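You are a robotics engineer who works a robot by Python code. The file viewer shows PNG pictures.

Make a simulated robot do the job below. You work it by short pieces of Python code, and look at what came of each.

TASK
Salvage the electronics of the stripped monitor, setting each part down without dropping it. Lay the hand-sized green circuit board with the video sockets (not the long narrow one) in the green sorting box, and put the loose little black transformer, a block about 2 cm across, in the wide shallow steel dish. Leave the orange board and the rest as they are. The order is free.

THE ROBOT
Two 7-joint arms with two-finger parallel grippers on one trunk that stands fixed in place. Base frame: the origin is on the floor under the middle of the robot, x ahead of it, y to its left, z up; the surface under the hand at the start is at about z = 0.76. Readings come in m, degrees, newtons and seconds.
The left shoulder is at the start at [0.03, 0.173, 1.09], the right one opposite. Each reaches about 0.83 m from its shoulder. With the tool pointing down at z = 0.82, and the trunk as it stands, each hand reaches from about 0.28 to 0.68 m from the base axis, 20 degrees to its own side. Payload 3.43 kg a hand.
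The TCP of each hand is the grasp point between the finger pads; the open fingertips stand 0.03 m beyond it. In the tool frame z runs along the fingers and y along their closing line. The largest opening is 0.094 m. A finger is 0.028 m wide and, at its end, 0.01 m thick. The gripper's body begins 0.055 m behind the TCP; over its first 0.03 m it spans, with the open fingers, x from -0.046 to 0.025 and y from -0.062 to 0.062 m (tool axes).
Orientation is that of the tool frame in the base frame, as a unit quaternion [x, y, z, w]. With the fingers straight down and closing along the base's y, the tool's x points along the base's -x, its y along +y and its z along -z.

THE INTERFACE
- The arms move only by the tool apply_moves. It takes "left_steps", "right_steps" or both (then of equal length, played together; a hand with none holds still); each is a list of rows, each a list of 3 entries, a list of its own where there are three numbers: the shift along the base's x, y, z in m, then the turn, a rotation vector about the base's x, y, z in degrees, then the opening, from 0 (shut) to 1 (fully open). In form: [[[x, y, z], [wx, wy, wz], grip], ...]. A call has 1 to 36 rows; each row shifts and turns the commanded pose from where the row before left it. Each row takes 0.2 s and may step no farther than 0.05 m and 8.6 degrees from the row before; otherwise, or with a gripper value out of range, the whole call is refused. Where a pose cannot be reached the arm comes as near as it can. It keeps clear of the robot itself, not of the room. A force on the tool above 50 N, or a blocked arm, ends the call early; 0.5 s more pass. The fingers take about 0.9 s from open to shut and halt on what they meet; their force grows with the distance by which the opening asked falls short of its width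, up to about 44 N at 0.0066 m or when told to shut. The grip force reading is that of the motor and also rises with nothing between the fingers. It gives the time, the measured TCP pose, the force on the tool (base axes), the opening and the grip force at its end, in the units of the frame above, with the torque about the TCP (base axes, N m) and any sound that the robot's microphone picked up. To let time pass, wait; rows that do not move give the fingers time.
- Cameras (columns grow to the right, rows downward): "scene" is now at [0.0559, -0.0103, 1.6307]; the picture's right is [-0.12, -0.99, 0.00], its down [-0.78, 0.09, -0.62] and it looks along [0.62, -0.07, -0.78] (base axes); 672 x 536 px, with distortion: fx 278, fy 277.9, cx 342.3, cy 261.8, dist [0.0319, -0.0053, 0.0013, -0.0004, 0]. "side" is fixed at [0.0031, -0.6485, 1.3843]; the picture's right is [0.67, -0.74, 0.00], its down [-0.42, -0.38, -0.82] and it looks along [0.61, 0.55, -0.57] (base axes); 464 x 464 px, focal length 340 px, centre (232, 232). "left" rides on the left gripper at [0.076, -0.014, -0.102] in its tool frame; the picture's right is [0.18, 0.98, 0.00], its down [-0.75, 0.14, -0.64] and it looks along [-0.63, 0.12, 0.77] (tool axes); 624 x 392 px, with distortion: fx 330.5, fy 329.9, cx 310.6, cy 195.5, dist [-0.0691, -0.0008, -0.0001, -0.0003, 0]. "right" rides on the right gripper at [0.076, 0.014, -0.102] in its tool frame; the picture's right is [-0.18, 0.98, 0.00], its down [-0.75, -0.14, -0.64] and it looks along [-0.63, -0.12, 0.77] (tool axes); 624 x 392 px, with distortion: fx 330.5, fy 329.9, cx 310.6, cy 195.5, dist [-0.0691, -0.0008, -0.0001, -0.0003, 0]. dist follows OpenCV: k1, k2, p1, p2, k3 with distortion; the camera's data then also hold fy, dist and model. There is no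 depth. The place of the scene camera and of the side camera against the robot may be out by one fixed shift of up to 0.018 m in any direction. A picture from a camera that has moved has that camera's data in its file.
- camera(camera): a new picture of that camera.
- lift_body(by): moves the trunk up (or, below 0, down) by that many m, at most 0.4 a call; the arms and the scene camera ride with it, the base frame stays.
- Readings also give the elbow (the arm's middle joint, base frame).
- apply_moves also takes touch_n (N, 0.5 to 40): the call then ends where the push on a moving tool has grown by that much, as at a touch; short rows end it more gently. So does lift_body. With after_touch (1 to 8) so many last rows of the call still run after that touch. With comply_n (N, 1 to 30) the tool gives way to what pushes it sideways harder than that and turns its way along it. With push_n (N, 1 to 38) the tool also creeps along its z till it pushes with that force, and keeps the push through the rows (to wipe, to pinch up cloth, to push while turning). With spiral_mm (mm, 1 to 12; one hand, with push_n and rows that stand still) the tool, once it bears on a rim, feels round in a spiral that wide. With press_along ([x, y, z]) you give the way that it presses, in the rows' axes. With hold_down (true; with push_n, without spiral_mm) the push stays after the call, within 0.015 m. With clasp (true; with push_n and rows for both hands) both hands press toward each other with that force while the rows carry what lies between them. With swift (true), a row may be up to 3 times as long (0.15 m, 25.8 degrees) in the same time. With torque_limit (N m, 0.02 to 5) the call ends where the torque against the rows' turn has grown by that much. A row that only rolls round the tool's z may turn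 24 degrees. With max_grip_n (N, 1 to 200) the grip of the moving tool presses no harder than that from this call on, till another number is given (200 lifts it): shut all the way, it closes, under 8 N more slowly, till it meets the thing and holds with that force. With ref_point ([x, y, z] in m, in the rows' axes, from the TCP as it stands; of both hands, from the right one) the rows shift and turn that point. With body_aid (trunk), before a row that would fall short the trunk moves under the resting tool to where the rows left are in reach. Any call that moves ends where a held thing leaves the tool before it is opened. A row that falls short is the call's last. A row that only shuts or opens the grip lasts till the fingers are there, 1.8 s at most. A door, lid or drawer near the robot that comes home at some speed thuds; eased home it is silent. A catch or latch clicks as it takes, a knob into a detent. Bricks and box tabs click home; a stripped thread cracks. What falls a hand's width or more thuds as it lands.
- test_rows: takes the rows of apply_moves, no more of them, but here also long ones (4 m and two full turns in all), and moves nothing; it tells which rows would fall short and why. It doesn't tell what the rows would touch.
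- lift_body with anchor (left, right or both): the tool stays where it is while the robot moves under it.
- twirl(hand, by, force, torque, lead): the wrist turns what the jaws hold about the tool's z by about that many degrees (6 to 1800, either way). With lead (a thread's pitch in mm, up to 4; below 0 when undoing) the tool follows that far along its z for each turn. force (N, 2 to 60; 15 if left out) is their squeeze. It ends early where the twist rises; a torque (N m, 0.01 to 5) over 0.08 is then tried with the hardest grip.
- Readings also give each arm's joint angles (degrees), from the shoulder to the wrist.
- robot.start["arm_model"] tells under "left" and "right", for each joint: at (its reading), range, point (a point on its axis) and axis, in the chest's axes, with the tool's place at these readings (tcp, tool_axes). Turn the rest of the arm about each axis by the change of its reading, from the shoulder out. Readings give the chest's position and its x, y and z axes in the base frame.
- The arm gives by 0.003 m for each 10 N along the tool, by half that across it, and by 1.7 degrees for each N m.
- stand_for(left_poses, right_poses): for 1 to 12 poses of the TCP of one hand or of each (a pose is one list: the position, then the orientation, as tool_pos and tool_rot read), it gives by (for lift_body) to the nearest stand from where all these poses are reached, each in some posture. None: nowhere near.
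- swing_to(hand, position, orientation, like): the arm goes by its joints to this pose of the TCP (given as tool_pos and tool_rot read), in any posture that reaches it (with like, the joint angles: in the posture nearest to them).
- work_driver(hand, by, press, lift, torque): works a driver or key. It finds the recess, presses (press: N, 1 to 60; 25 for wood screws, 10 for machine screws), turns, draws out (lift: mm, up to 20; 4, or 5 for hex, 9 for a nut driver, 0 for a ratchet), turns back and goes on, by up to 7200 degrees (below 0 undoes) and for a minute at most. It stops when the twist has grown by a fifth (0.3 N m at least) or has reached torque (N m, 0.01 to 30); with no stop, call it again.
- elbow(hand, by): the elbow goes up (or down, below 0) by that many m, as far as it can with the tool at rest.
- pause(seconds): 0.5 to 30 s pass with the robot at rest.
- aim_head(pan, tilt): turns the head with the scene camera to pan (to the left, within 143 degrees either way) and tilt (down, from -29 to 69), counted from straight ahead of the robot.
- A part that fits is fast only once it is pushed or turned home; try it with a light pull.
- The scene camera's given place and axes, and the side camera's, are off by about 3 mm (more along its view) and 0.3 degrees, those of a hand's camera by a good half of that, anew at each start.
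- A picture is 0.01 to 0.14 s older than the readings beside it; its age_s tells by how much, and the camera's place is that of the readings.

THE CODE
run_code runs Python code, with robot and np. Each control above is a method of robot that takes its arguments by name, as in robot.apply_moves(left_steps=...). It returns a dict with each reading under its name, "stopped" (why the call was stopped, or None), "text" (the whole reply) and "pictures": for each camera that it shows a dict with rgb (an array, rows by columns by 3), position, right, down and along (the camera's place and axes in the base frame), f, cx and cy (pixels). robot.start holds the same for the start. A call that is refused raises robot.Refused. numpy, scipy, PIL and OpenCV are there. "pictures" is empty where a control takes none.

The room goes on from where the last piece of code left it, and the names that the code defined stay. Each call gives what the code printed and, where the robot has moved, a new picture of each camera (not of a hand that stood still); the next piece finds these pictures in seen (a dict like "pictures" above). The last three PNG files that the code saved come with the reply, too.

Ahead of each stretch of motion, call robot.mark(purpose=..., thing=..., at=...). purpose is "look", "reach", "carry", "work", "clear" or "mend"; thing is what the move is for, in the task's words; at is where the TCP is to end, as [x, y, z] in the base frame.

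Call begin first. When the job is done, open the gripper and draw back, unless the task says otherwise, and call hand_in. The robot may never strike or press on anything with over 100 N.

Request:
begin()

```text
The code runs in /workdir/runs/start0.
clock: 0.0
left_tool_pos: [0.4919, 0.0048, 1.0176]
left_tool_rot: [0.0, 1.0, 0.0, 0.0]
left_ft_force: [-0.1, -1.4, -0.4]
left_wrist_torque: [-0.01, -0.02, -0.02]
left_width: 0.0942
left_gripper_force: 0.1
left_joint angles: [-30.2, 42.9, -10.1, 83.6, -13.2, 62.4, 29.4]
left_elbow: [0.2464, 0.1395, 1.3304]
right_tool_pos: [0.43, -0.4267, 1.0463]
right_tool_rot: [0.0, 1.0, 0.0, 0.0]
right_ft_force: [0.6, 0.1, 0.2]
right_wrist_torque: [0.0, 0.01, 0.02]
right_width: 0.0939
right_gripper_force: 0.1
right_joint angles: [23.1, 20.2, -2.1, 86.6, -19.1, 65.6, -18.3]
right_elbow: [0.1633, -0.3263, 1.3424]
trunk travel left (down, up): [-0.207, 0.203]
chest position: [-0.0008, 0.0004, 1.0904]
chest axes: [[1.0, 0.0, 0.0], [0.0, 1.0, 0.0], [0.0, 0.0, 1.0]]
head pan, tilt: [-6.8, 51.7]
at 0 s; pictures: scene, right, left, side
```

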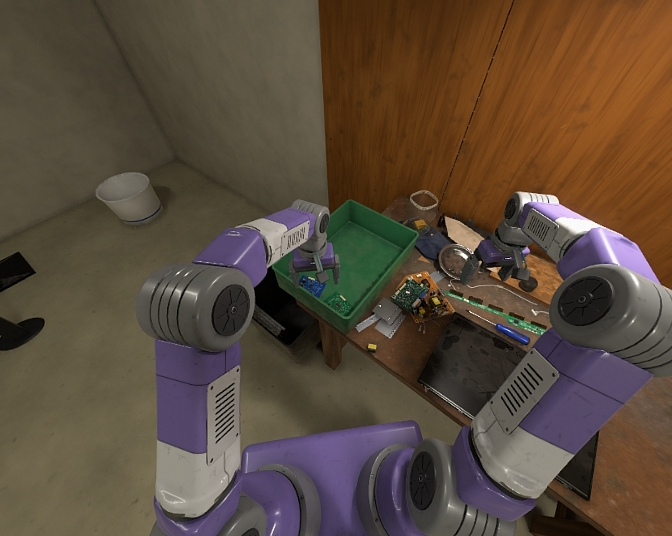

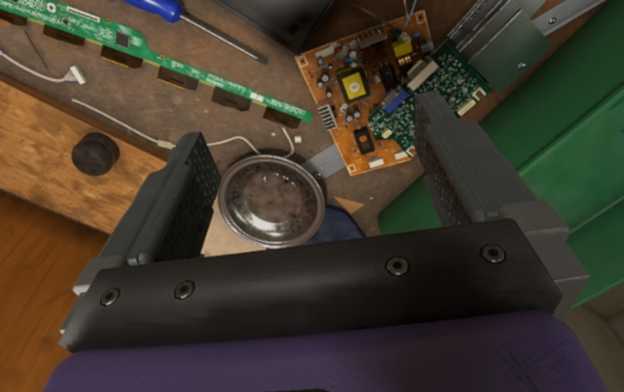

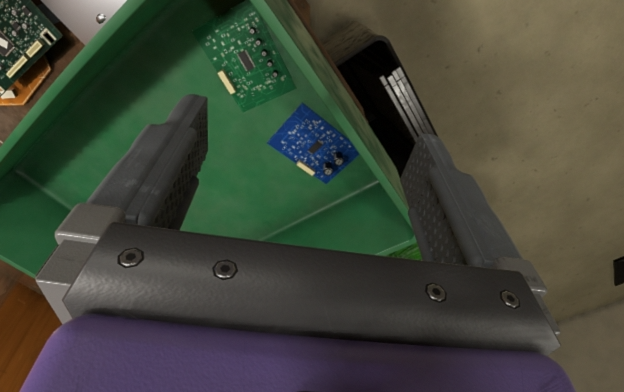

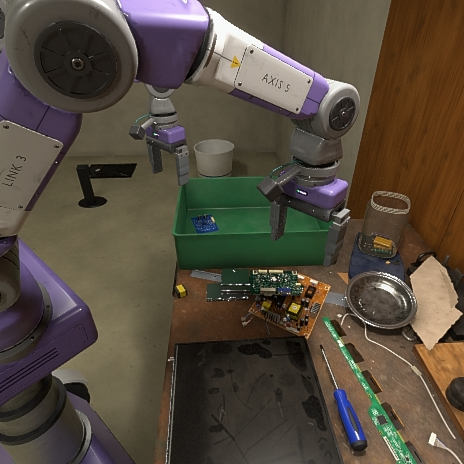

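```python
import cv2, numpy as np
from PIL import Image
P=robot.start['pictures']
print(robot.start.keys())
for k,v in P.items():
    print(k,{a:(b if a!='rgb' else b.shape) for a,b in v.items()})
def crop(p,box,s,name):
    im=Image.fromarray(p['rgb'] if isinstance(p,dict) else p).crop(box)
    im=im.resize((int(im.width*s),int(im.height*s)),Image.BICUBIC); im.save(name)
crop(P['scene'],(330,180,530,370),6,'a.png')
crop(P['side'],(160,180,440,360),5,'b.png')
crop(P['right'],(270,0,570,200),4.5,'c.png')
```

```text
dict_keys(['stopped', 'text', 'clock', 'left_tool_pos', 'left_tool_rot', 'left_ft_force', 'left_wrist_torque', 'left_width', 'left_gripper_force', 'left_joint angles', 'left_elbow', 'right_tool_pos', 'right_tool_rot', 'right_ft_force', 'right_wrist_torque', 'right_width', 'right_gripper_force', 'right_joint angles', 'right_elbow', 'trunk travel left (down, up)', 'chest position', 'chest axes', 'head pan, tilt', 'pictures', 'arm_model'])
scene {'position': array([ 0.0559, -0.0103,  1.6307]), 'right': array([-0.1185, -0.993 ,  0.    ]), 'down': array([-0.7793,  0.093 , -0.6197]), 'along': array([ 0.6153, -0.0734, -0.7848]), 'f': 278.0, 'cx': 342.3, 'cy': 261.8, 'fy': 277.9, 'dist': array([ 0.0319, -0.0053,  0.0013, -0.0004,  0.    ]), 'model': 'radial', 'age_s': 0.038, 'rgb': (536, 672, 3)}
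right {'position': array([ 0.3532, -0.4143,  1.1484]), 'right': array([1.843e-01, 9.828e-01, 4.000e-04]), 'down': array([ 0.7534, -0.1416,  0.6422]), 'along': array([ 0.6312, -0.118 , -0.7666]), 'f': 330.5, 'cx': 310.6, 'cy': 195.5, 'fy': 329.9, 'dist': array([-0.0691, -0.0008, -0.0001, -0.0003,  0.    ]), 'model': 'radial', 'age_s': 0.032, 'rgb': (392, 624, 3)}
left {'position': array([ 0.4155, -0.0106,  1.1184]), 'right': array([-1.850e-01,  9.828e-01, -8.000e-04]), 'down': array([0.7524, 0.1421, 0.6433]), 'along': array([ 0.6322,  0.1185, -0.7657]), 'f': 330.5, 'cx': 310.6, 'cy': 195.5, 'fy': 329.9, 'dist': array([-0.0691, -0.0008, -0.0001, -0.0003,  0.    ]), 'model': 'radial', 'age_s': 0.021, 'rgb': (392, 624, 3)}
side {'position': array([ 0.0031, -0.6485,  1.3843]), 'right': array([ 0.6739, -0.7388,  0.    ]), 'down': array([-0.4214, -0.3844, -0.8214]), 'along': array([ 0.6068,  0.5535, -0.5704]), 'f': 340.2, 'cx': 232.0, 'cy': 232.0, 'age_s': 0.125, 'rgb': (464, 464, 3)}
at 0 s; pictures: a.png, b.png, c.png
```

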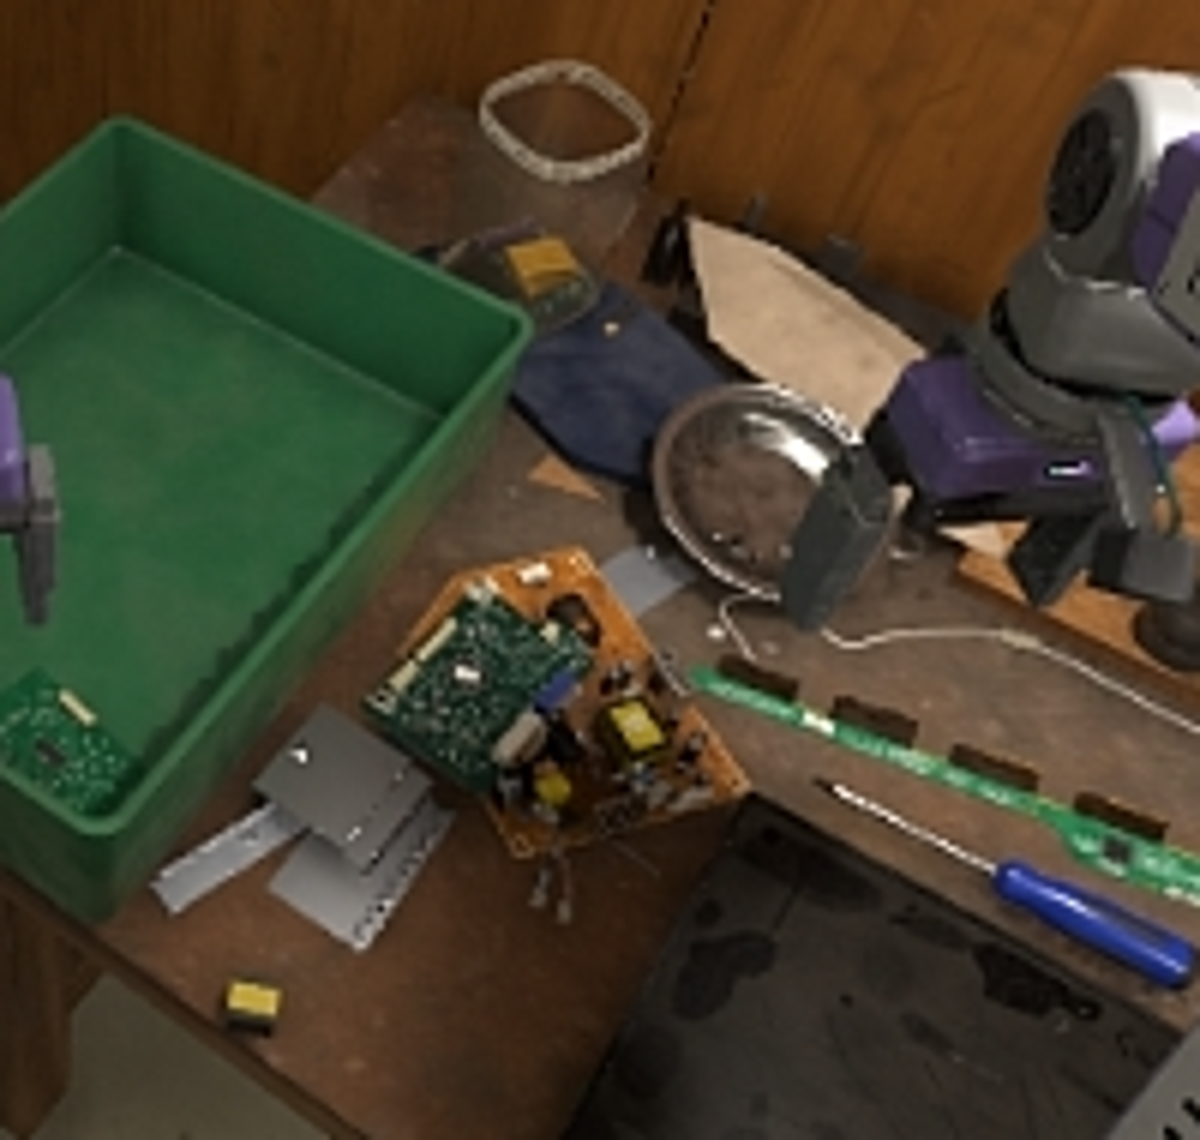

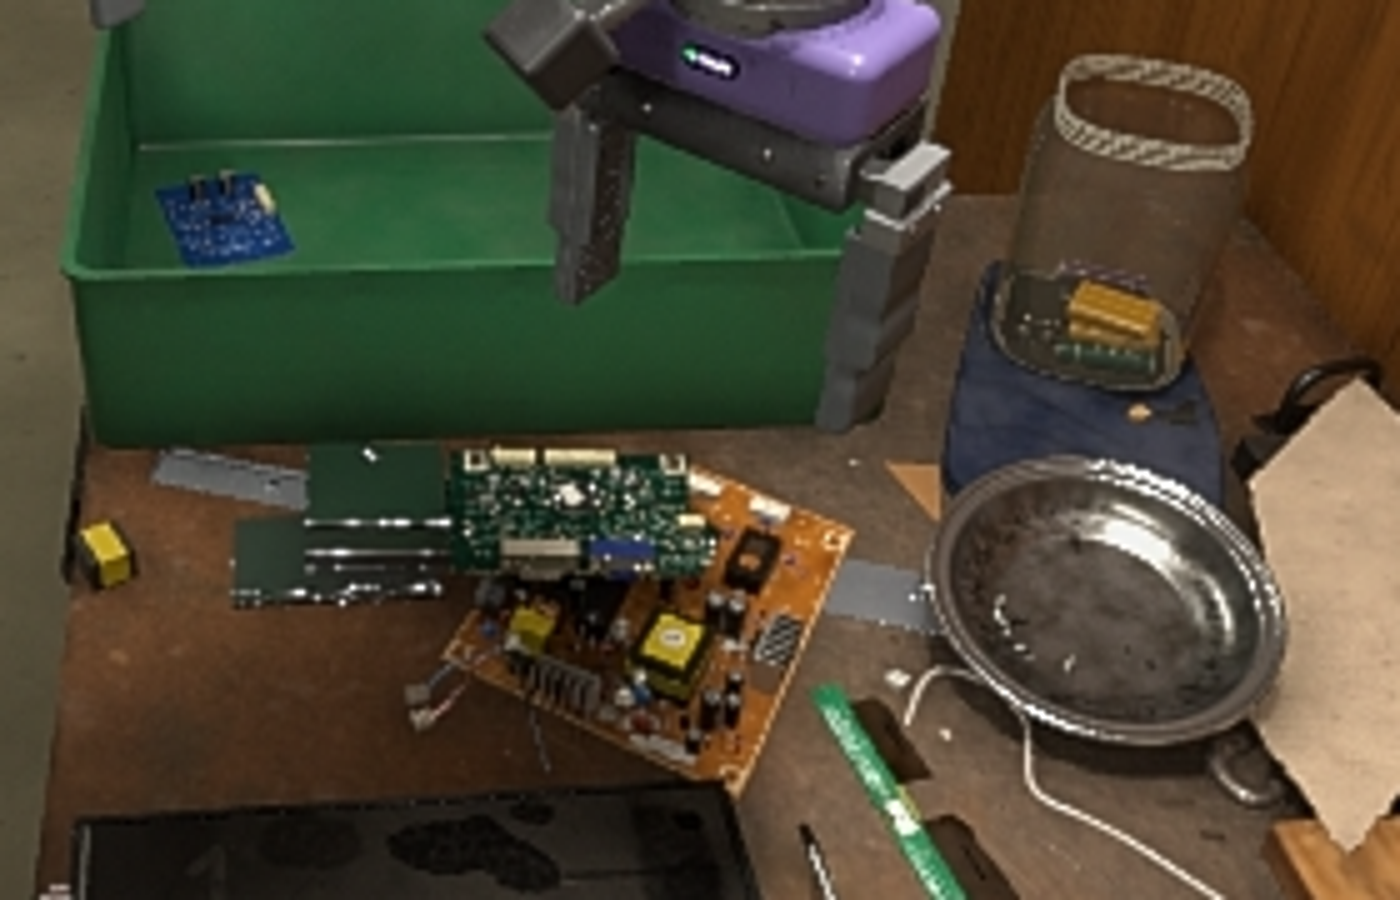

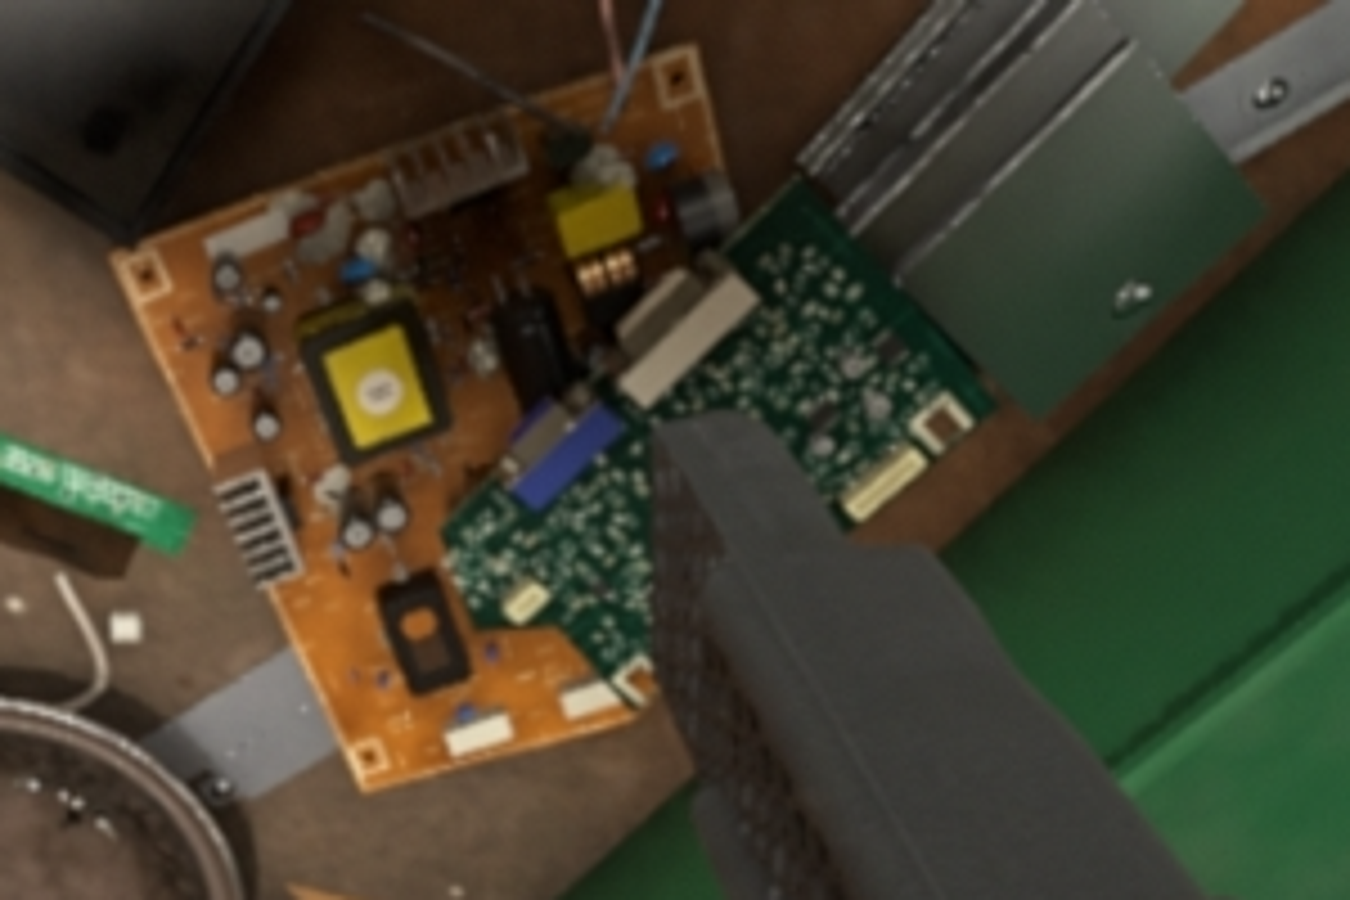

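```python
def avg(cam,n=8):
    ps=[robot.camera(camera=cam)['pictures'][cam] for _ in range(n)]
    p=dict(ps[-1]); p['rgb']=np.clip(np.mean([q['rgb'].astype(float) for q in ps],0),0,255).astype(np.uint8); return p
A={c:avg(c) for c in ['scene','side','right','left']}
def KD(p):
    K=np.array([[p['f'],0,p['cx']],[0,p.get('fy',p['f']),p['cy']],[0,0,1.]])
    return K,np.array(p.get('dist',np.zeros(5)),float)
def ray(p,uv):
    K,D=KD(p); x,y=cv2.undistortPoints(np.array([[uv]],float),K,D)[0,0]
    d=x*np.array(p['right'])+y*np.array(p['down'])+np.array(p['along']); return np.array(p['position']),d/np.linalg.norm(d)
def onz(p,uv,z):
    o,d=ray(p,uv); return o+d*(z-o[2])/d[2]
def proj(p,X):
    K,D=KD(p); X=np.atleast_2d(X)-np.array(p['position'])
    c=X@np.array([p['right'],p['down'],p['along']]).T
    return cv2.projectPoints(c,np.zeros(3),np.zeros(3),K,D)[0][:,0]
def tri(*obs):
    M=np.zeros((3,3));b=np.zeros(3);R=[]
    for p,uv in obs:
        o,d=ray(p,uv);Q=np.eye(3)-np.outer(d,d);M+=Q;b+=Q@o;R.append((o,Q))
    X=np.linalg.solve(M,b); return X,[round(float(np.linalg.norm(Q@(X-o)))*1000,1) for o,Q in R]
from PIL import ImageDraw
def gcrop(p,box,s,name,step=10,gam=0.8,pts=None):
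    rgb=(255*(p['rgb']/255.)**gam).astype(np.uint8)
    im=Image.fromarray(rgb).crop(box); im=im.resize((int(im.width*s),int(im.height*s)),Image.LANCZOS)
    d=ImageDraw.Draw(im)
    for u in range((box[0]//step+1)*step,box[2],step):
        x=(u-box[0]+.5)*s; d.line([(x,0),(x,8)],fill='yellow'); d.text((x+2,8),str(u),fill='yellow')
    for v in range((box[1]//step+1)*step,box[3],step):
        y=(v-box[1]+.5)*s; d.line([(0,y),(8,y)],fill='yellow'); d.text((10,y-4),str(v),fill='yellow')
    if pts is not None:
        for u,v in proj(p,pts):
            x=(u-box[0]+.5)*s;y=(v-box[1]+.5)*s; d.ellipse([x-3,y-3,x+3,y+3],outline='red')
    im.save(name)
np.set_printoptions(precision=4,suppress=True)
gcrop(A['scene'],(360,260,460,360),11,'a.png')
gcrop(A['side'],(230,255,340,345),11,'b.png')
gcrop(A['left'],(0,0,140,120),8,'c.png')
```

```text
at 0 s; pictures: a.png, b.png, c.png
```

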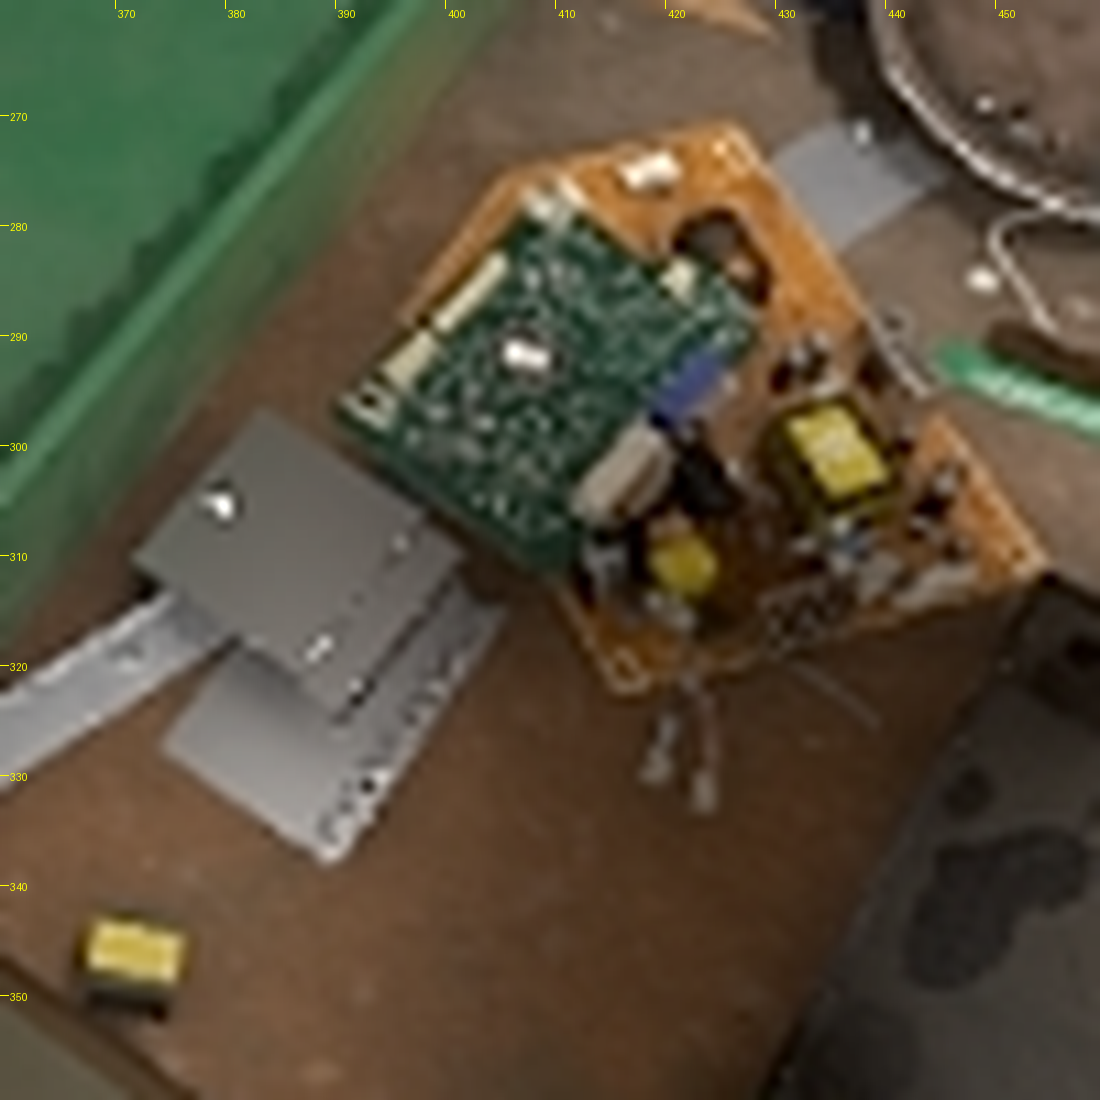

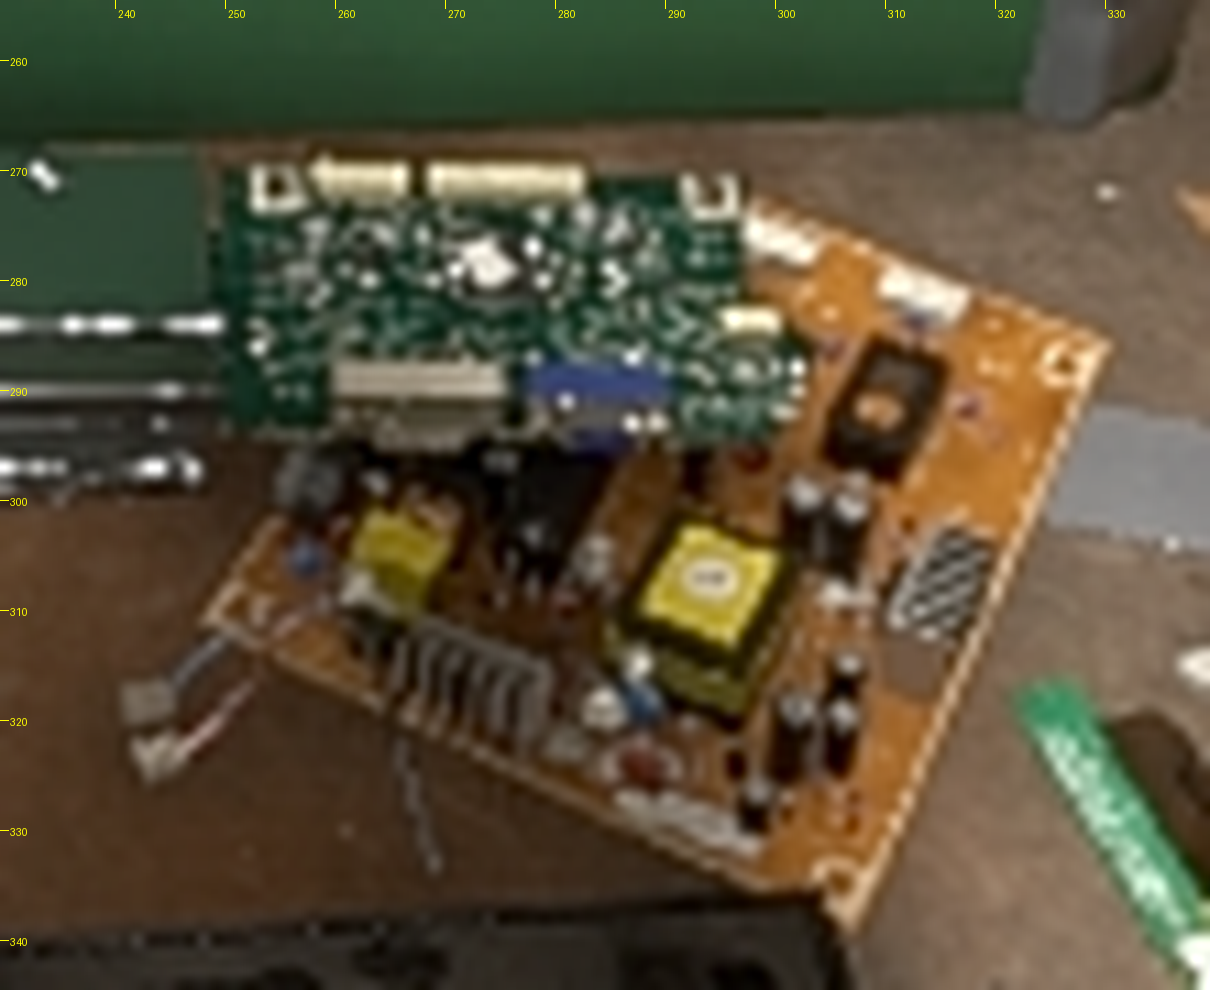

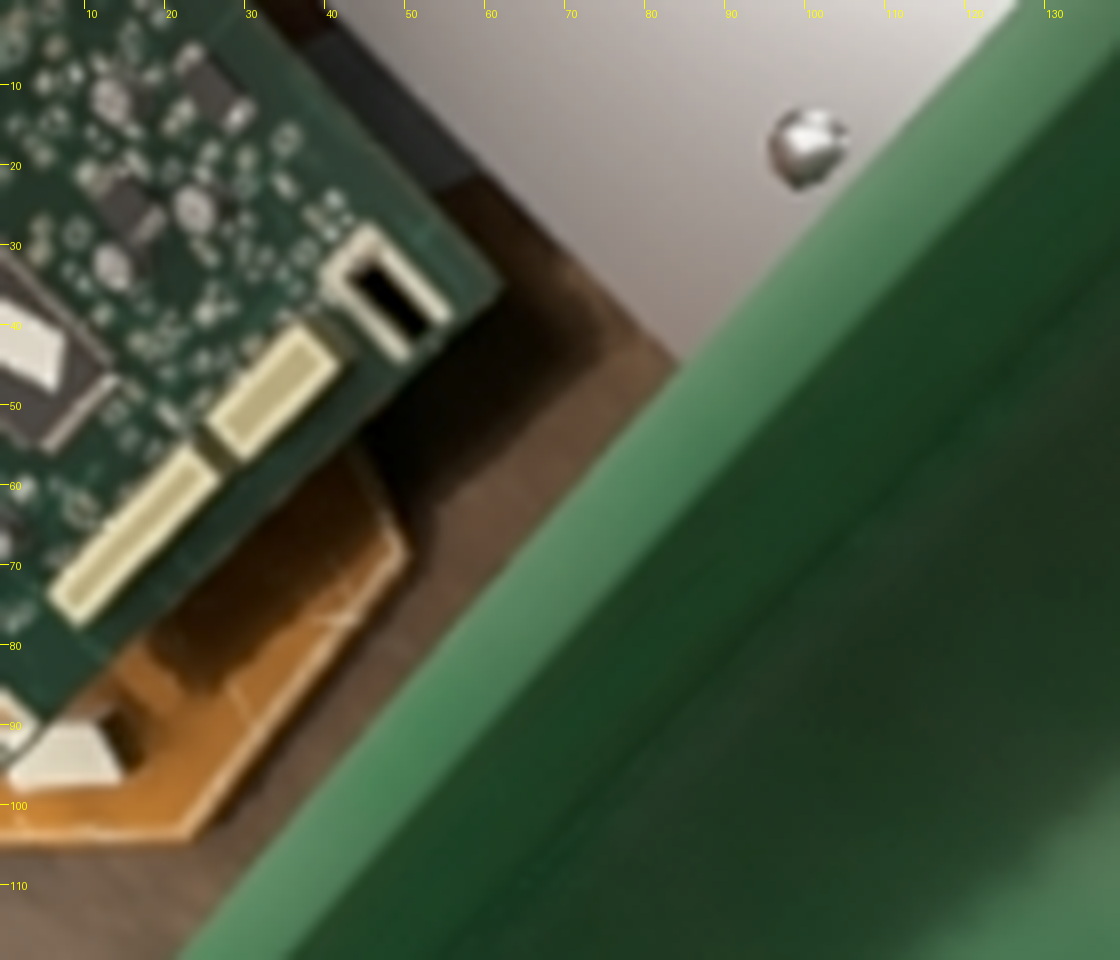

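```python
gcrop(A['right'],(355,25,505,175),8,'a.png')
gcrop(A['right'],(280,0,440,190),6,'b.png')
gcrop(A['side'],(165,260,255,310),13,'c.png')
```

```text
at 0 s; pictures: a.png, b.png, c.png
```

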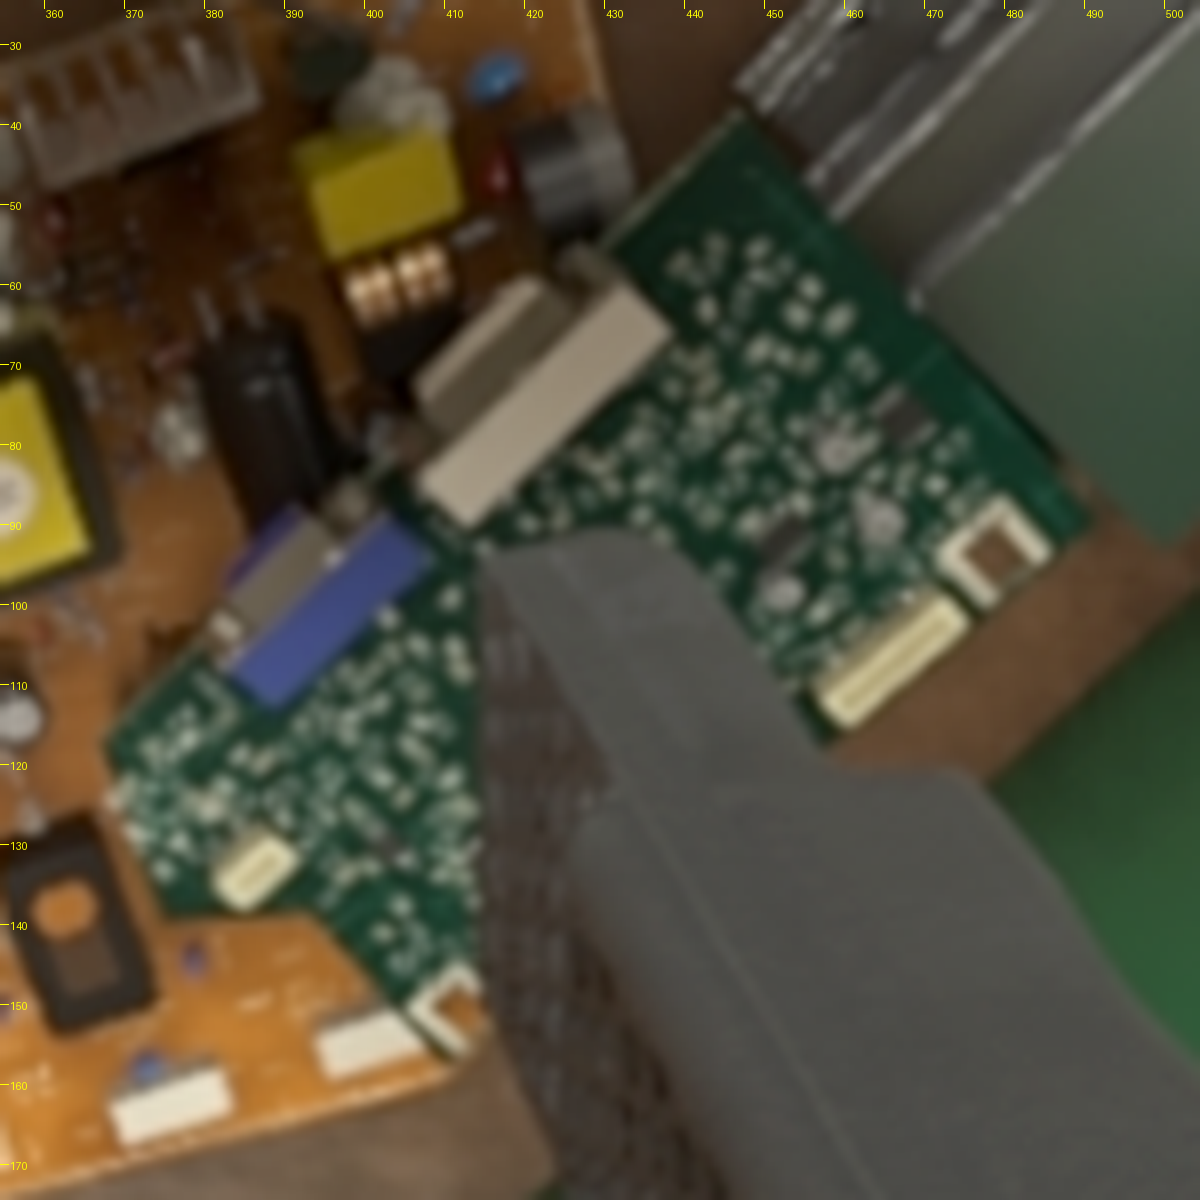

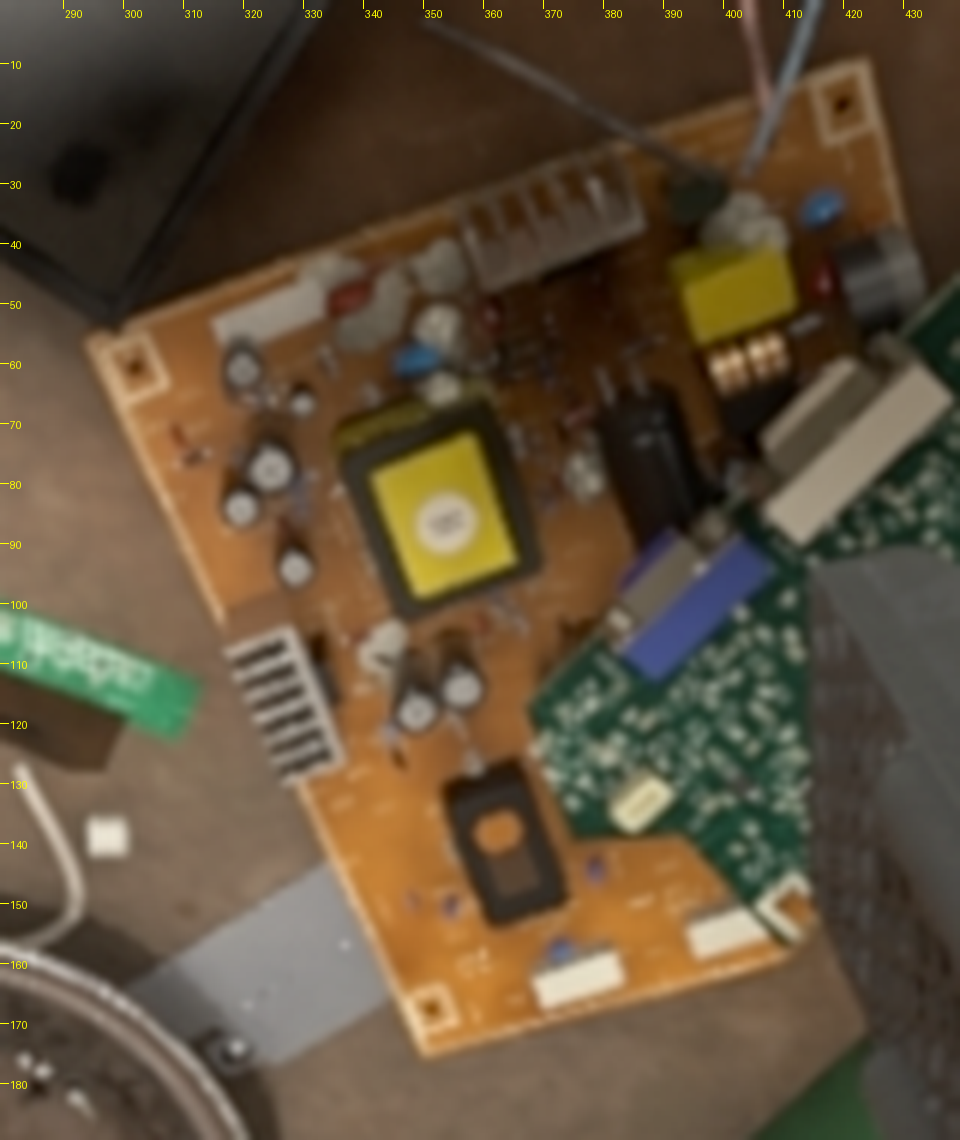

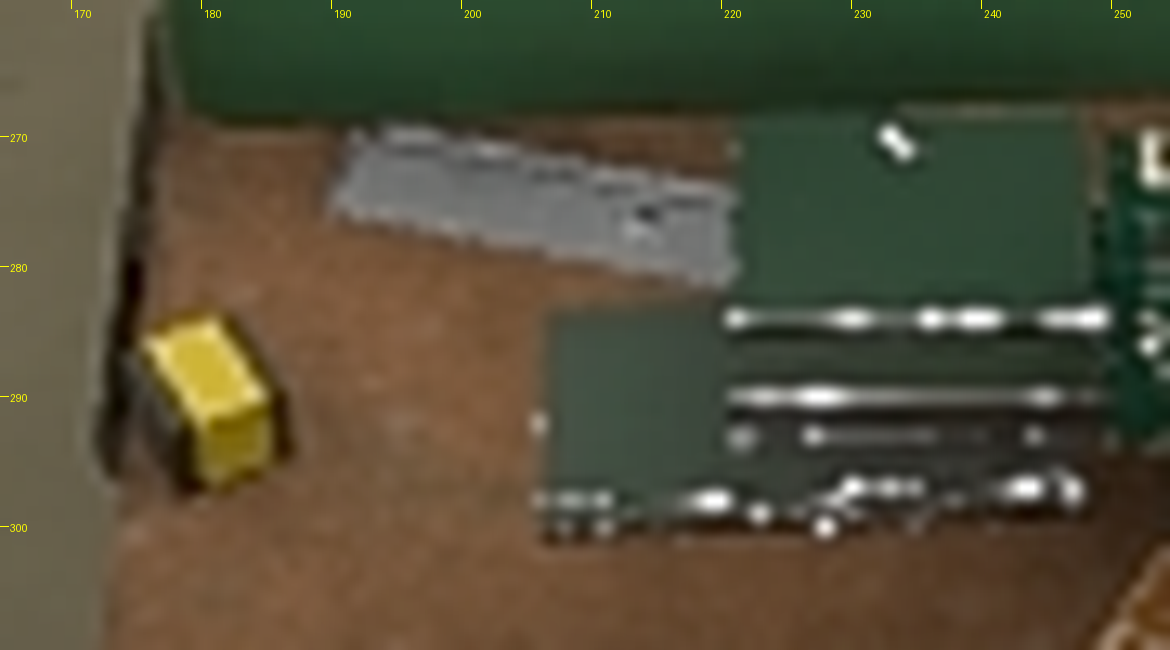

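```python
from scipy.optimize import least_squares
from scipy.spatial.transform import Rotation as Rot
f=lambda b,s:(lambda x,y:(b[0]+x/s-.5,b[1]+y/s-.5))
sc=f((360,260),11);si=f((230,255),11);le=f((0,0),8);ra=f((355,25),8);rb=f((280,0),6);si2=f((165,260),13)
pts={
'oh1':dict(right=rb(135,367),side=si(836,880),scene=sc(1020,553)),
'oh2':dict(right=rb(432,1009),side=si(1068,362),scene=sc(733,150)),
'oh3':dict(right=rb(842,103),side=si(243,610),scene=sc(626,668)),
'label':dict(right=rb(447,523),side=si(711,578),scene=sc(838,448)),
'A':dict(right=ra(1092,522),left=le(502,287),side=si(222,167),scene=sc(330,412)),
'B':dict(right=ra(740,110),side=si(220,432),scene=sc(548,580)),
'smallc':dict(right=ra(256,873),side=si(750,319),scene=sc(680,277)),
'shortc':dict(right=ra(896,663),left=le(274,391),side=si(360,176),scene=sc(410,360)),
'longc':dict(left=le(134,535),side=si(505,177),scene=sc(470,292)),
'dvi':dict(right=ra(546,405),side=si(418,378),scene=sc(615,470)),
'vga':dict(right=ra(331,612),side=si(598,380),scene=sc(688,385)),
'wconn':dict(right=rb(579,982),side=si(922,288),scene=sc(650,172)),
'wsq':dict(right=rb(108,836),scene=sc(983,280),side=si(1200,665)),
'screw':dict(left=le(808,148),side=si(44,175),scene=sc(221,503),right=(521.3,65.5)),
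'holeA':dict(right=ra(993,555),left=le(390,300),side=si(280,186),scene=sc(370,400)),
'holeD':dict(right=ra(460,1015),side=si(710,190),scene=sc(545,203)),
'cap1':dict(right=ra(838,452),left=le(111,102)),
'cap2':dict(right=ra(884,521),left=le(194,209)),
'cap3':dict(right=ra(783,592),left=le(113,267)),
'C':dict(right=ra(104,745),side=si(785,435),scene=sc(760,335)),
'trafo':dict(side=si2(207,365),scene=sc(135,950)),
}
cams=['scene','side','right','left']; names=list(pts)
def adj(p,dt,dr):
    q=dict(p);R=Rot.from_rotvec(dr).as_matrix()
    q['position']=np.array(p['position'])+dt
    for k in('right','down','along'):q[k]=R@np.array(p[k])
    return q
def unpack(x):
    sh=x[:3];C={}
    for i,c in enumerate(cams):
        C[c]=adj(A[c],x[3+6*i:6+6*i]+(sh if i<2 else 0),x[6+6*i:9+6*i])
    return C,x[27:].reshape(-1,3)
def res(x):
    C,X=unpack(x);r=[x[:3]/.01]
    for i in range(4):
        r+= [x[3+6*i:6+6*i]/(.003 if i<2 else .0015),x[6+6*i:9+6*i]/np.radians(.3 if i<2 else .2)]
    for n,Xi in zip(names,X):
        for c,uv in pts[n].items(): r.append((proj(C[c],Xi)[0]-uv)/.5)
    return np.concatenate(r)
X0=np.array([tri(*[(A[c],uv) for c,uv in pts[n].items()])[0] for n in names])
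s=least_squares(res,np.r_[np.zeros(27),X0.ravel()],x_scale=.001,loss='soft_l1')
C,X=unpack(s.x);print(s.cost,s.x[:3],s.x[3:27].reshape(4,6))
W=dict(zip(names,X))
for n in names: print(n,W[n],{c:np.round(proj(C[c],W[n])[0]-uv,1).tolist() for c,uv in pts[n].items()})
```

```text
9.784521301836078 [ 0.0008 -0.0027 -0.0101] [[-0.0007  0.      0.0003  0.0001  0.0012 -0.0042]
 [ 0.0008 -0.0003 -0.001  -0.0001  0.0018 -0.0053]
 [ 0.0004 -0.      0.     -0.0008 -0.0014  0.0019]
 [-0.0004  0.0001  0.0001 -0.0001  0.0006 -0.0002]]
oh1 [ 0.4723 -0.4464  0.7613] {'right': [0.1, -0.0], 'side': [0.1, -0.0], 'scene': [0.1, 0.1]}
oh2 [ 0.6345 -0.4067  0.7598] {'right': [0.0, 0.3], 'side': [-0.2, 0.3], 'scene': [0.1, 0.2]}
oh3 [ 0.448  -0.3126  0.7611] {'right': [-0.1, 0.1], 'side': [-0.1, -0.1], 'scene': [0.0, 0.3]}
label [ 0.505  -0.3923  0.7829] {'right': [-0.1, -0.1], 'side': [0.1, -0.1], 'scene': [-0.2, -0.1]}
A [ 0.5335 -0.2358  0.786 ] {'right': [0.0, -0.3], 'left': [-0.1, 0.3], 'side': [0.1, 0.1], 'scene': [-0.3, 0.3]}
B [ 0.4685 -0.2897  0.7836] {'right': [0.1, 0.0], 'side': [0.3, -0.1], 'scene': [0.0, 0.4]}
smallc [ 0.568  -0.3596  0.7913] {'right': [-0.0, -0.0], 'side': [-0.0, 0.0], 'scene': [-0.0, -0.2]}
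shortc [ 0.548  -0.2651  0.792 ] {'right': [-0.1, -0.5], 'left': [-0.0, 0.1], 'side': [0.0, -0.3], 'scene': [-0.1, -0.3]}
longc [ 0.5698 -0.2908  0.7916] {'left': [0.0, 0.0], 'side': [-0.0, 0.0], 'scene': [0.1, -0.0]}
dvi [ 0.5001 -0.3177  0.7945] {'right': [0.0, 0.0], 'side': [-0.1, 0.2], 'scene': [0.1, -0.3]}
vga [ 0.5247 -0.348   0.7962] {'right': [-0.0, 0.1], 'side': [-0.1, 0.1], 'scene': [0.1, 0.0]}
wconn [ 0.6262 -0.3723  0.7683] {'right': [0.0, -0.1], 'side': [0.0, 0.0], 'scene': [0.0, -0.4]}
wsq [ 0.5737 -0.4731  0.7592] {'right': [0.1, -0.0], 'scene': [0.1, 0.0], 'side': [0.1, -0.0]}
screw [ 0.5143 -0.199   0.7756] {'left': [0.1, -0.3], 'side': [0.8, -0.3], 'scene': [-0.0, -0.5], 'right': [-0.0, -0.0]}
holeA [ 0.5364 -0.2502  0.7868] {'right': [-0.0, 0.0], 'left': [-0.0, 0.0], 'side': [-0.1, -0.0], 'scene': [-0.1, 0.1]}
holeD [ 0.6037 -0.3267  0.7859] {'right': [0.2, 0.1], 'side': [0.2, 0.2], 'scene': [0.2, 0.2]}
cap1 [ 0.5145 -0.2763  0.7923] {'right': [0.0, 0.1], 'left': [0.0, -0.0]}
cap2 [ 0.526  -0.2689  0.7923] {'right': [0.0, 0.2], 'left': [0.0, -0.2]}
cap3 [ 0.5346 -0.2824  0.7919] {'right': [0.0, 0.0], 'left': [0.0, -0.0]}
C [ 0.5457 -0.3805  0.7856] {'right': [-0.1, 0.3], 'side': [-1.2, 0.1], 'scene': [0.0, 0.1]}
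trafo [ 0.3741 -0.1446  0.7777] {'side': [-0.0, 0.0], 'scene': [0.0, -0.1]}
at 0 s; pictures: none, as the robot has not moved
```

```python
def ortho(p,c,ang,z,half=(.1,.08),res=.0002,name=None,gam=.8,tick=.01):
    e1=np.array([np.cos(ang),np.sin(ang),0]);e2=np.array([-np.sin(ang),np.cos(ang),0])
    us=np.arange(-half[0],half[0],res);vs=np.arange(half[1],-half[1],-res)
    U,V=np.meshgrid(us,vs);Xw=np.array([c[0],c[1],z])+U[...,None]*e1+V[...,None]*e2
    Xc=(Xw-np.array(p['position']))@np.array([p['right'],p['down'],p['along']]).T
    K,D=KD(p);x=Xc[...,0]/Xc[...,2];y=Xc[...,1]/Xc[...,2];r2=x*x+y*y;k=1+D[0]*r2+D[1]*r2*r2
    xd=x*k+2*D[2]*x*y+D[3]*(r2+2*x*x);yd=y*k+D[2]*(r2+2*y*y)+2*D[3]*x*y
    rgb=(255*(p['rgb']/255.)**gam).astype(np.uint8)
    im=Image.fromarray(cv2.remap(rgb,(xd*K[0,0]+K[0,2]).astype('f4'),(yd*K[1,1]+K[1,2]).astype('f4'),cv2.INTER_CUBIC))
    d=ImageDraw.Draw(im)
    for u in np.arange(-1,1,tick):
        if abs(u)<half[0]:
            xx=(u+half[0])/res;d.text((xx-6,2),'%d'%round(u*1000),fill='yellow')
            for v in np.arange(-1,1,tick):
                if abs(v)<half[1]:
                    yy=(half[1]-v)/res;d.line([xx-2,yy,xx+2,yy],fill='red');d.line([xx,yy-2,xx,yy+2],fill='red');d.text((2,yy-5),'%d'%round(v*1000),fill='yellow')
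    if name: im.save(name)
    return im
d=W['holeD']-W['holeA'];ang=np.arctan2(d[1],d[0]);print(np.degrees(ang));d=W['C']-W['B'];print(np.degrees(np.arctan2(d[1],d[0])))
ang=np.radians(-49.3);bc=np.array([.539,-.309])
ortho(C['right'],bc,ang,.7855,name='a.png');ortho(C['scene'],bc,ang,.7855,name='b.png');ortho(C['left'],bc,ang,.7855,name='c.png')
```

```text
-48.67041574711768
-49.63501408174014
at 0 s; pictures: a.png, b.png, c.png
```

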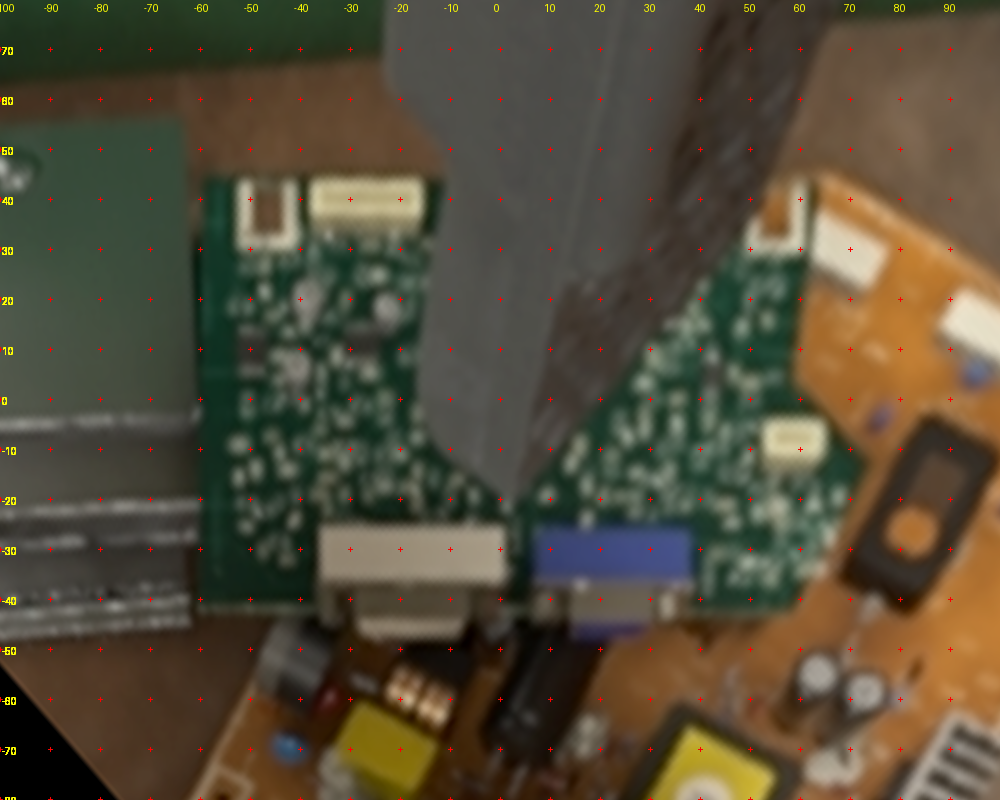

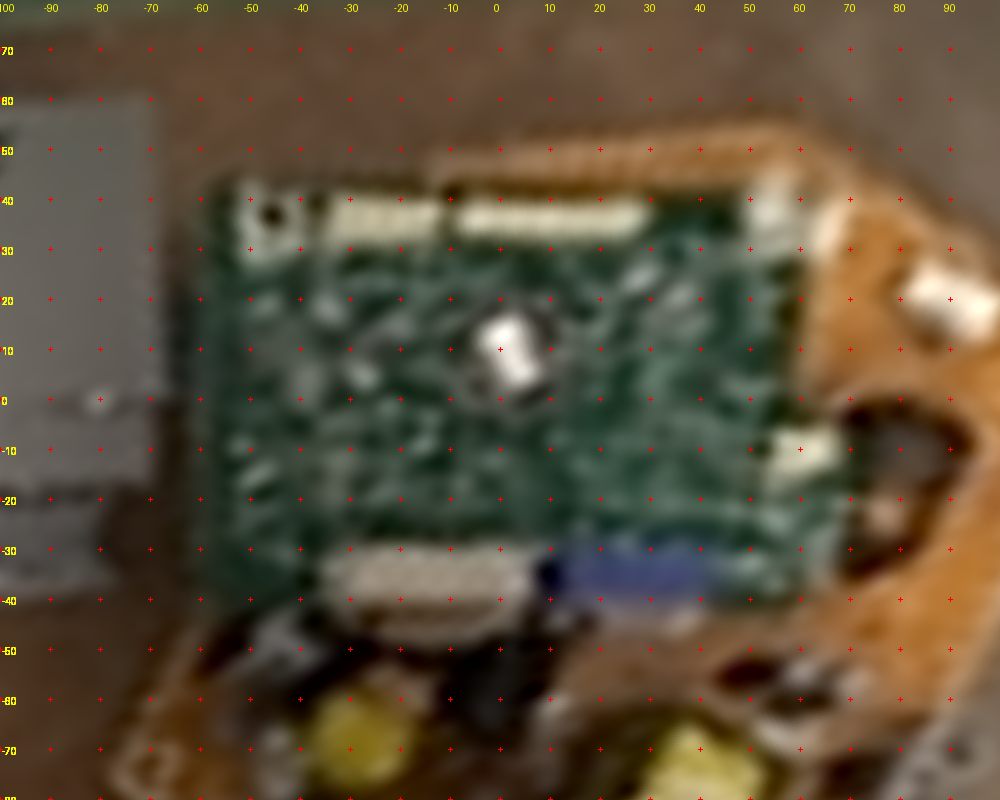

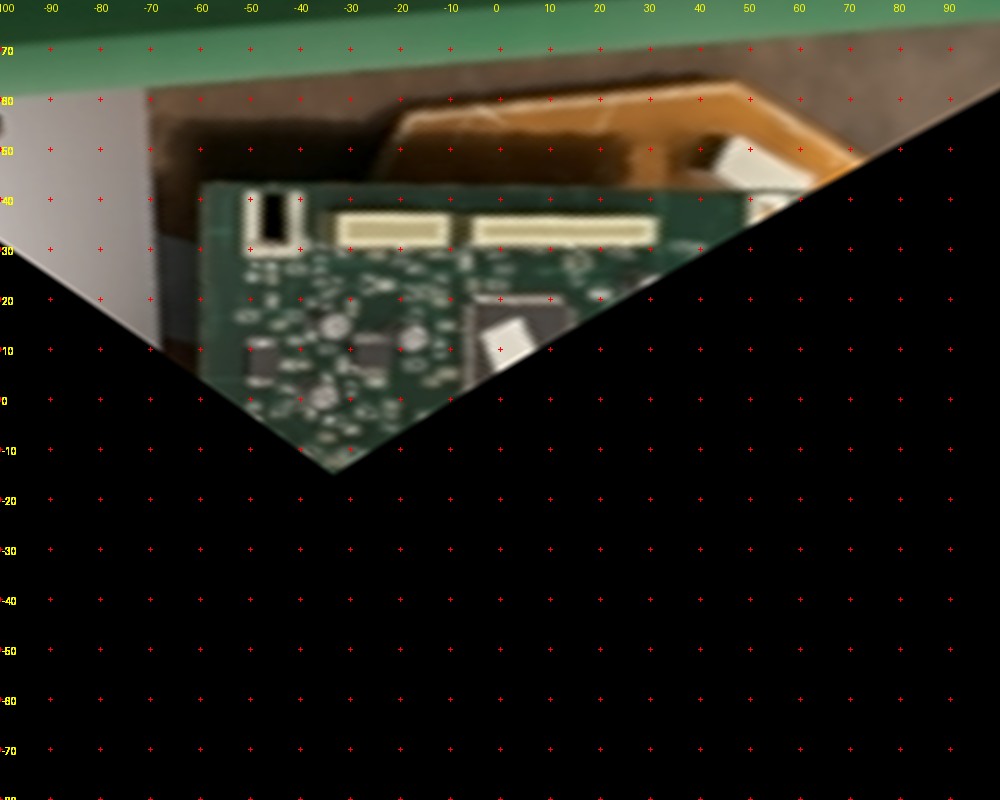

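```python
gcrop(A['scene'],(260,190,490,345),5.5,'a.png')
gcrop(A['side'],(165,165,430,340),5,'b.png')
gcrop(A['right'],(205,140,345,260),7,'c.png')
print(robot.start['arm_model'])
```

```text
{'left': {'at': [-30.21, 42.85, -10.05, 83.63, -13.2, 62.38, 29.36], 'range': [[-129.0, 129.0], [-84.0, 118.0], [-147.0, 147.0], [2.0, 147.0], [-164.0, 164.0], [-115.0, 115.0], [-172.0, 172.0]], 'point': [[0.03, 0.1192, -0.1485], [0.03, 0.1734, 0.0], [0.0869, 0.1667, 0.078], [0.2448, 0.1356, 0.2401], [0.3362, 0.0935, 0.2266], [0.4926, 0.0056, 0.1328], [0.4926, 0.0056, 0.0628]], 'axis': [[0.0, 0.3429, 0.9394], [0.5032, 0.8118, -0.2963], [-0.5878, 0.0701, -0.806], [0.3849, 0.9005, -0.2024], [-0.7724, 0.4343, 0.4634], [0.4901, 0.8717, 0.0001], [-0.0002, 0.0001, 1.0]], 'slides': [False, False, False, False, False, False, False], 'tcp': [0.4926, 0.0056, -0.0722], 'tool_axes': [[-1.0, -0.0002, -0.0002], [-0.0002, 1.0, -0.0001], [0.0002, -0.0001, -1.0]]}, 'right': {'at': [23.1, 20.24, -2.13, 86.59, -19.13, 65.65, -18.25], 'range': [[-129.0, 129.0], [-84.0, 118.0], [-147.0, 147.0], [2.0, 147.0], [-164.0, 164.0], [-115.0, 115.0], [-172.0, 172.0]], 'point': [[0.03, -0.1192, -0.1485], [0.03, -0.1734, 0.0], [0.0608, -0.2169, 0.0807], [0.1627, -0.3275, 0.2527], [0.2546, -0.37, 0.244], [0.4297, -0.4278, 0.1606], [0.4297, -0.4278, 0.0906]], 'axis': [[0.0, 0.3429, -0.9394], [0.3924, 0.864, 0.3154], [0.3183, -0.4493, 0.8348], [0.4242, 0.855, 0.2984], [0.8652, -0.2854, -0.4123], [0.3132, 0.9497, -0.0001], [0.0, -0.0001, -1.0]], 'slides': [False, False, False, False, False, False, False], 'tcp': [0.4297, -0.4278, -0.0444], 'tool_axes': [[-1.0, -0.0001, 0.0], [-0.0001, 1.0, -0.0001], [0.0, -0.0001, -1.0]]}}
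at 0 s; pictures: a.png, b.png, c.png
```

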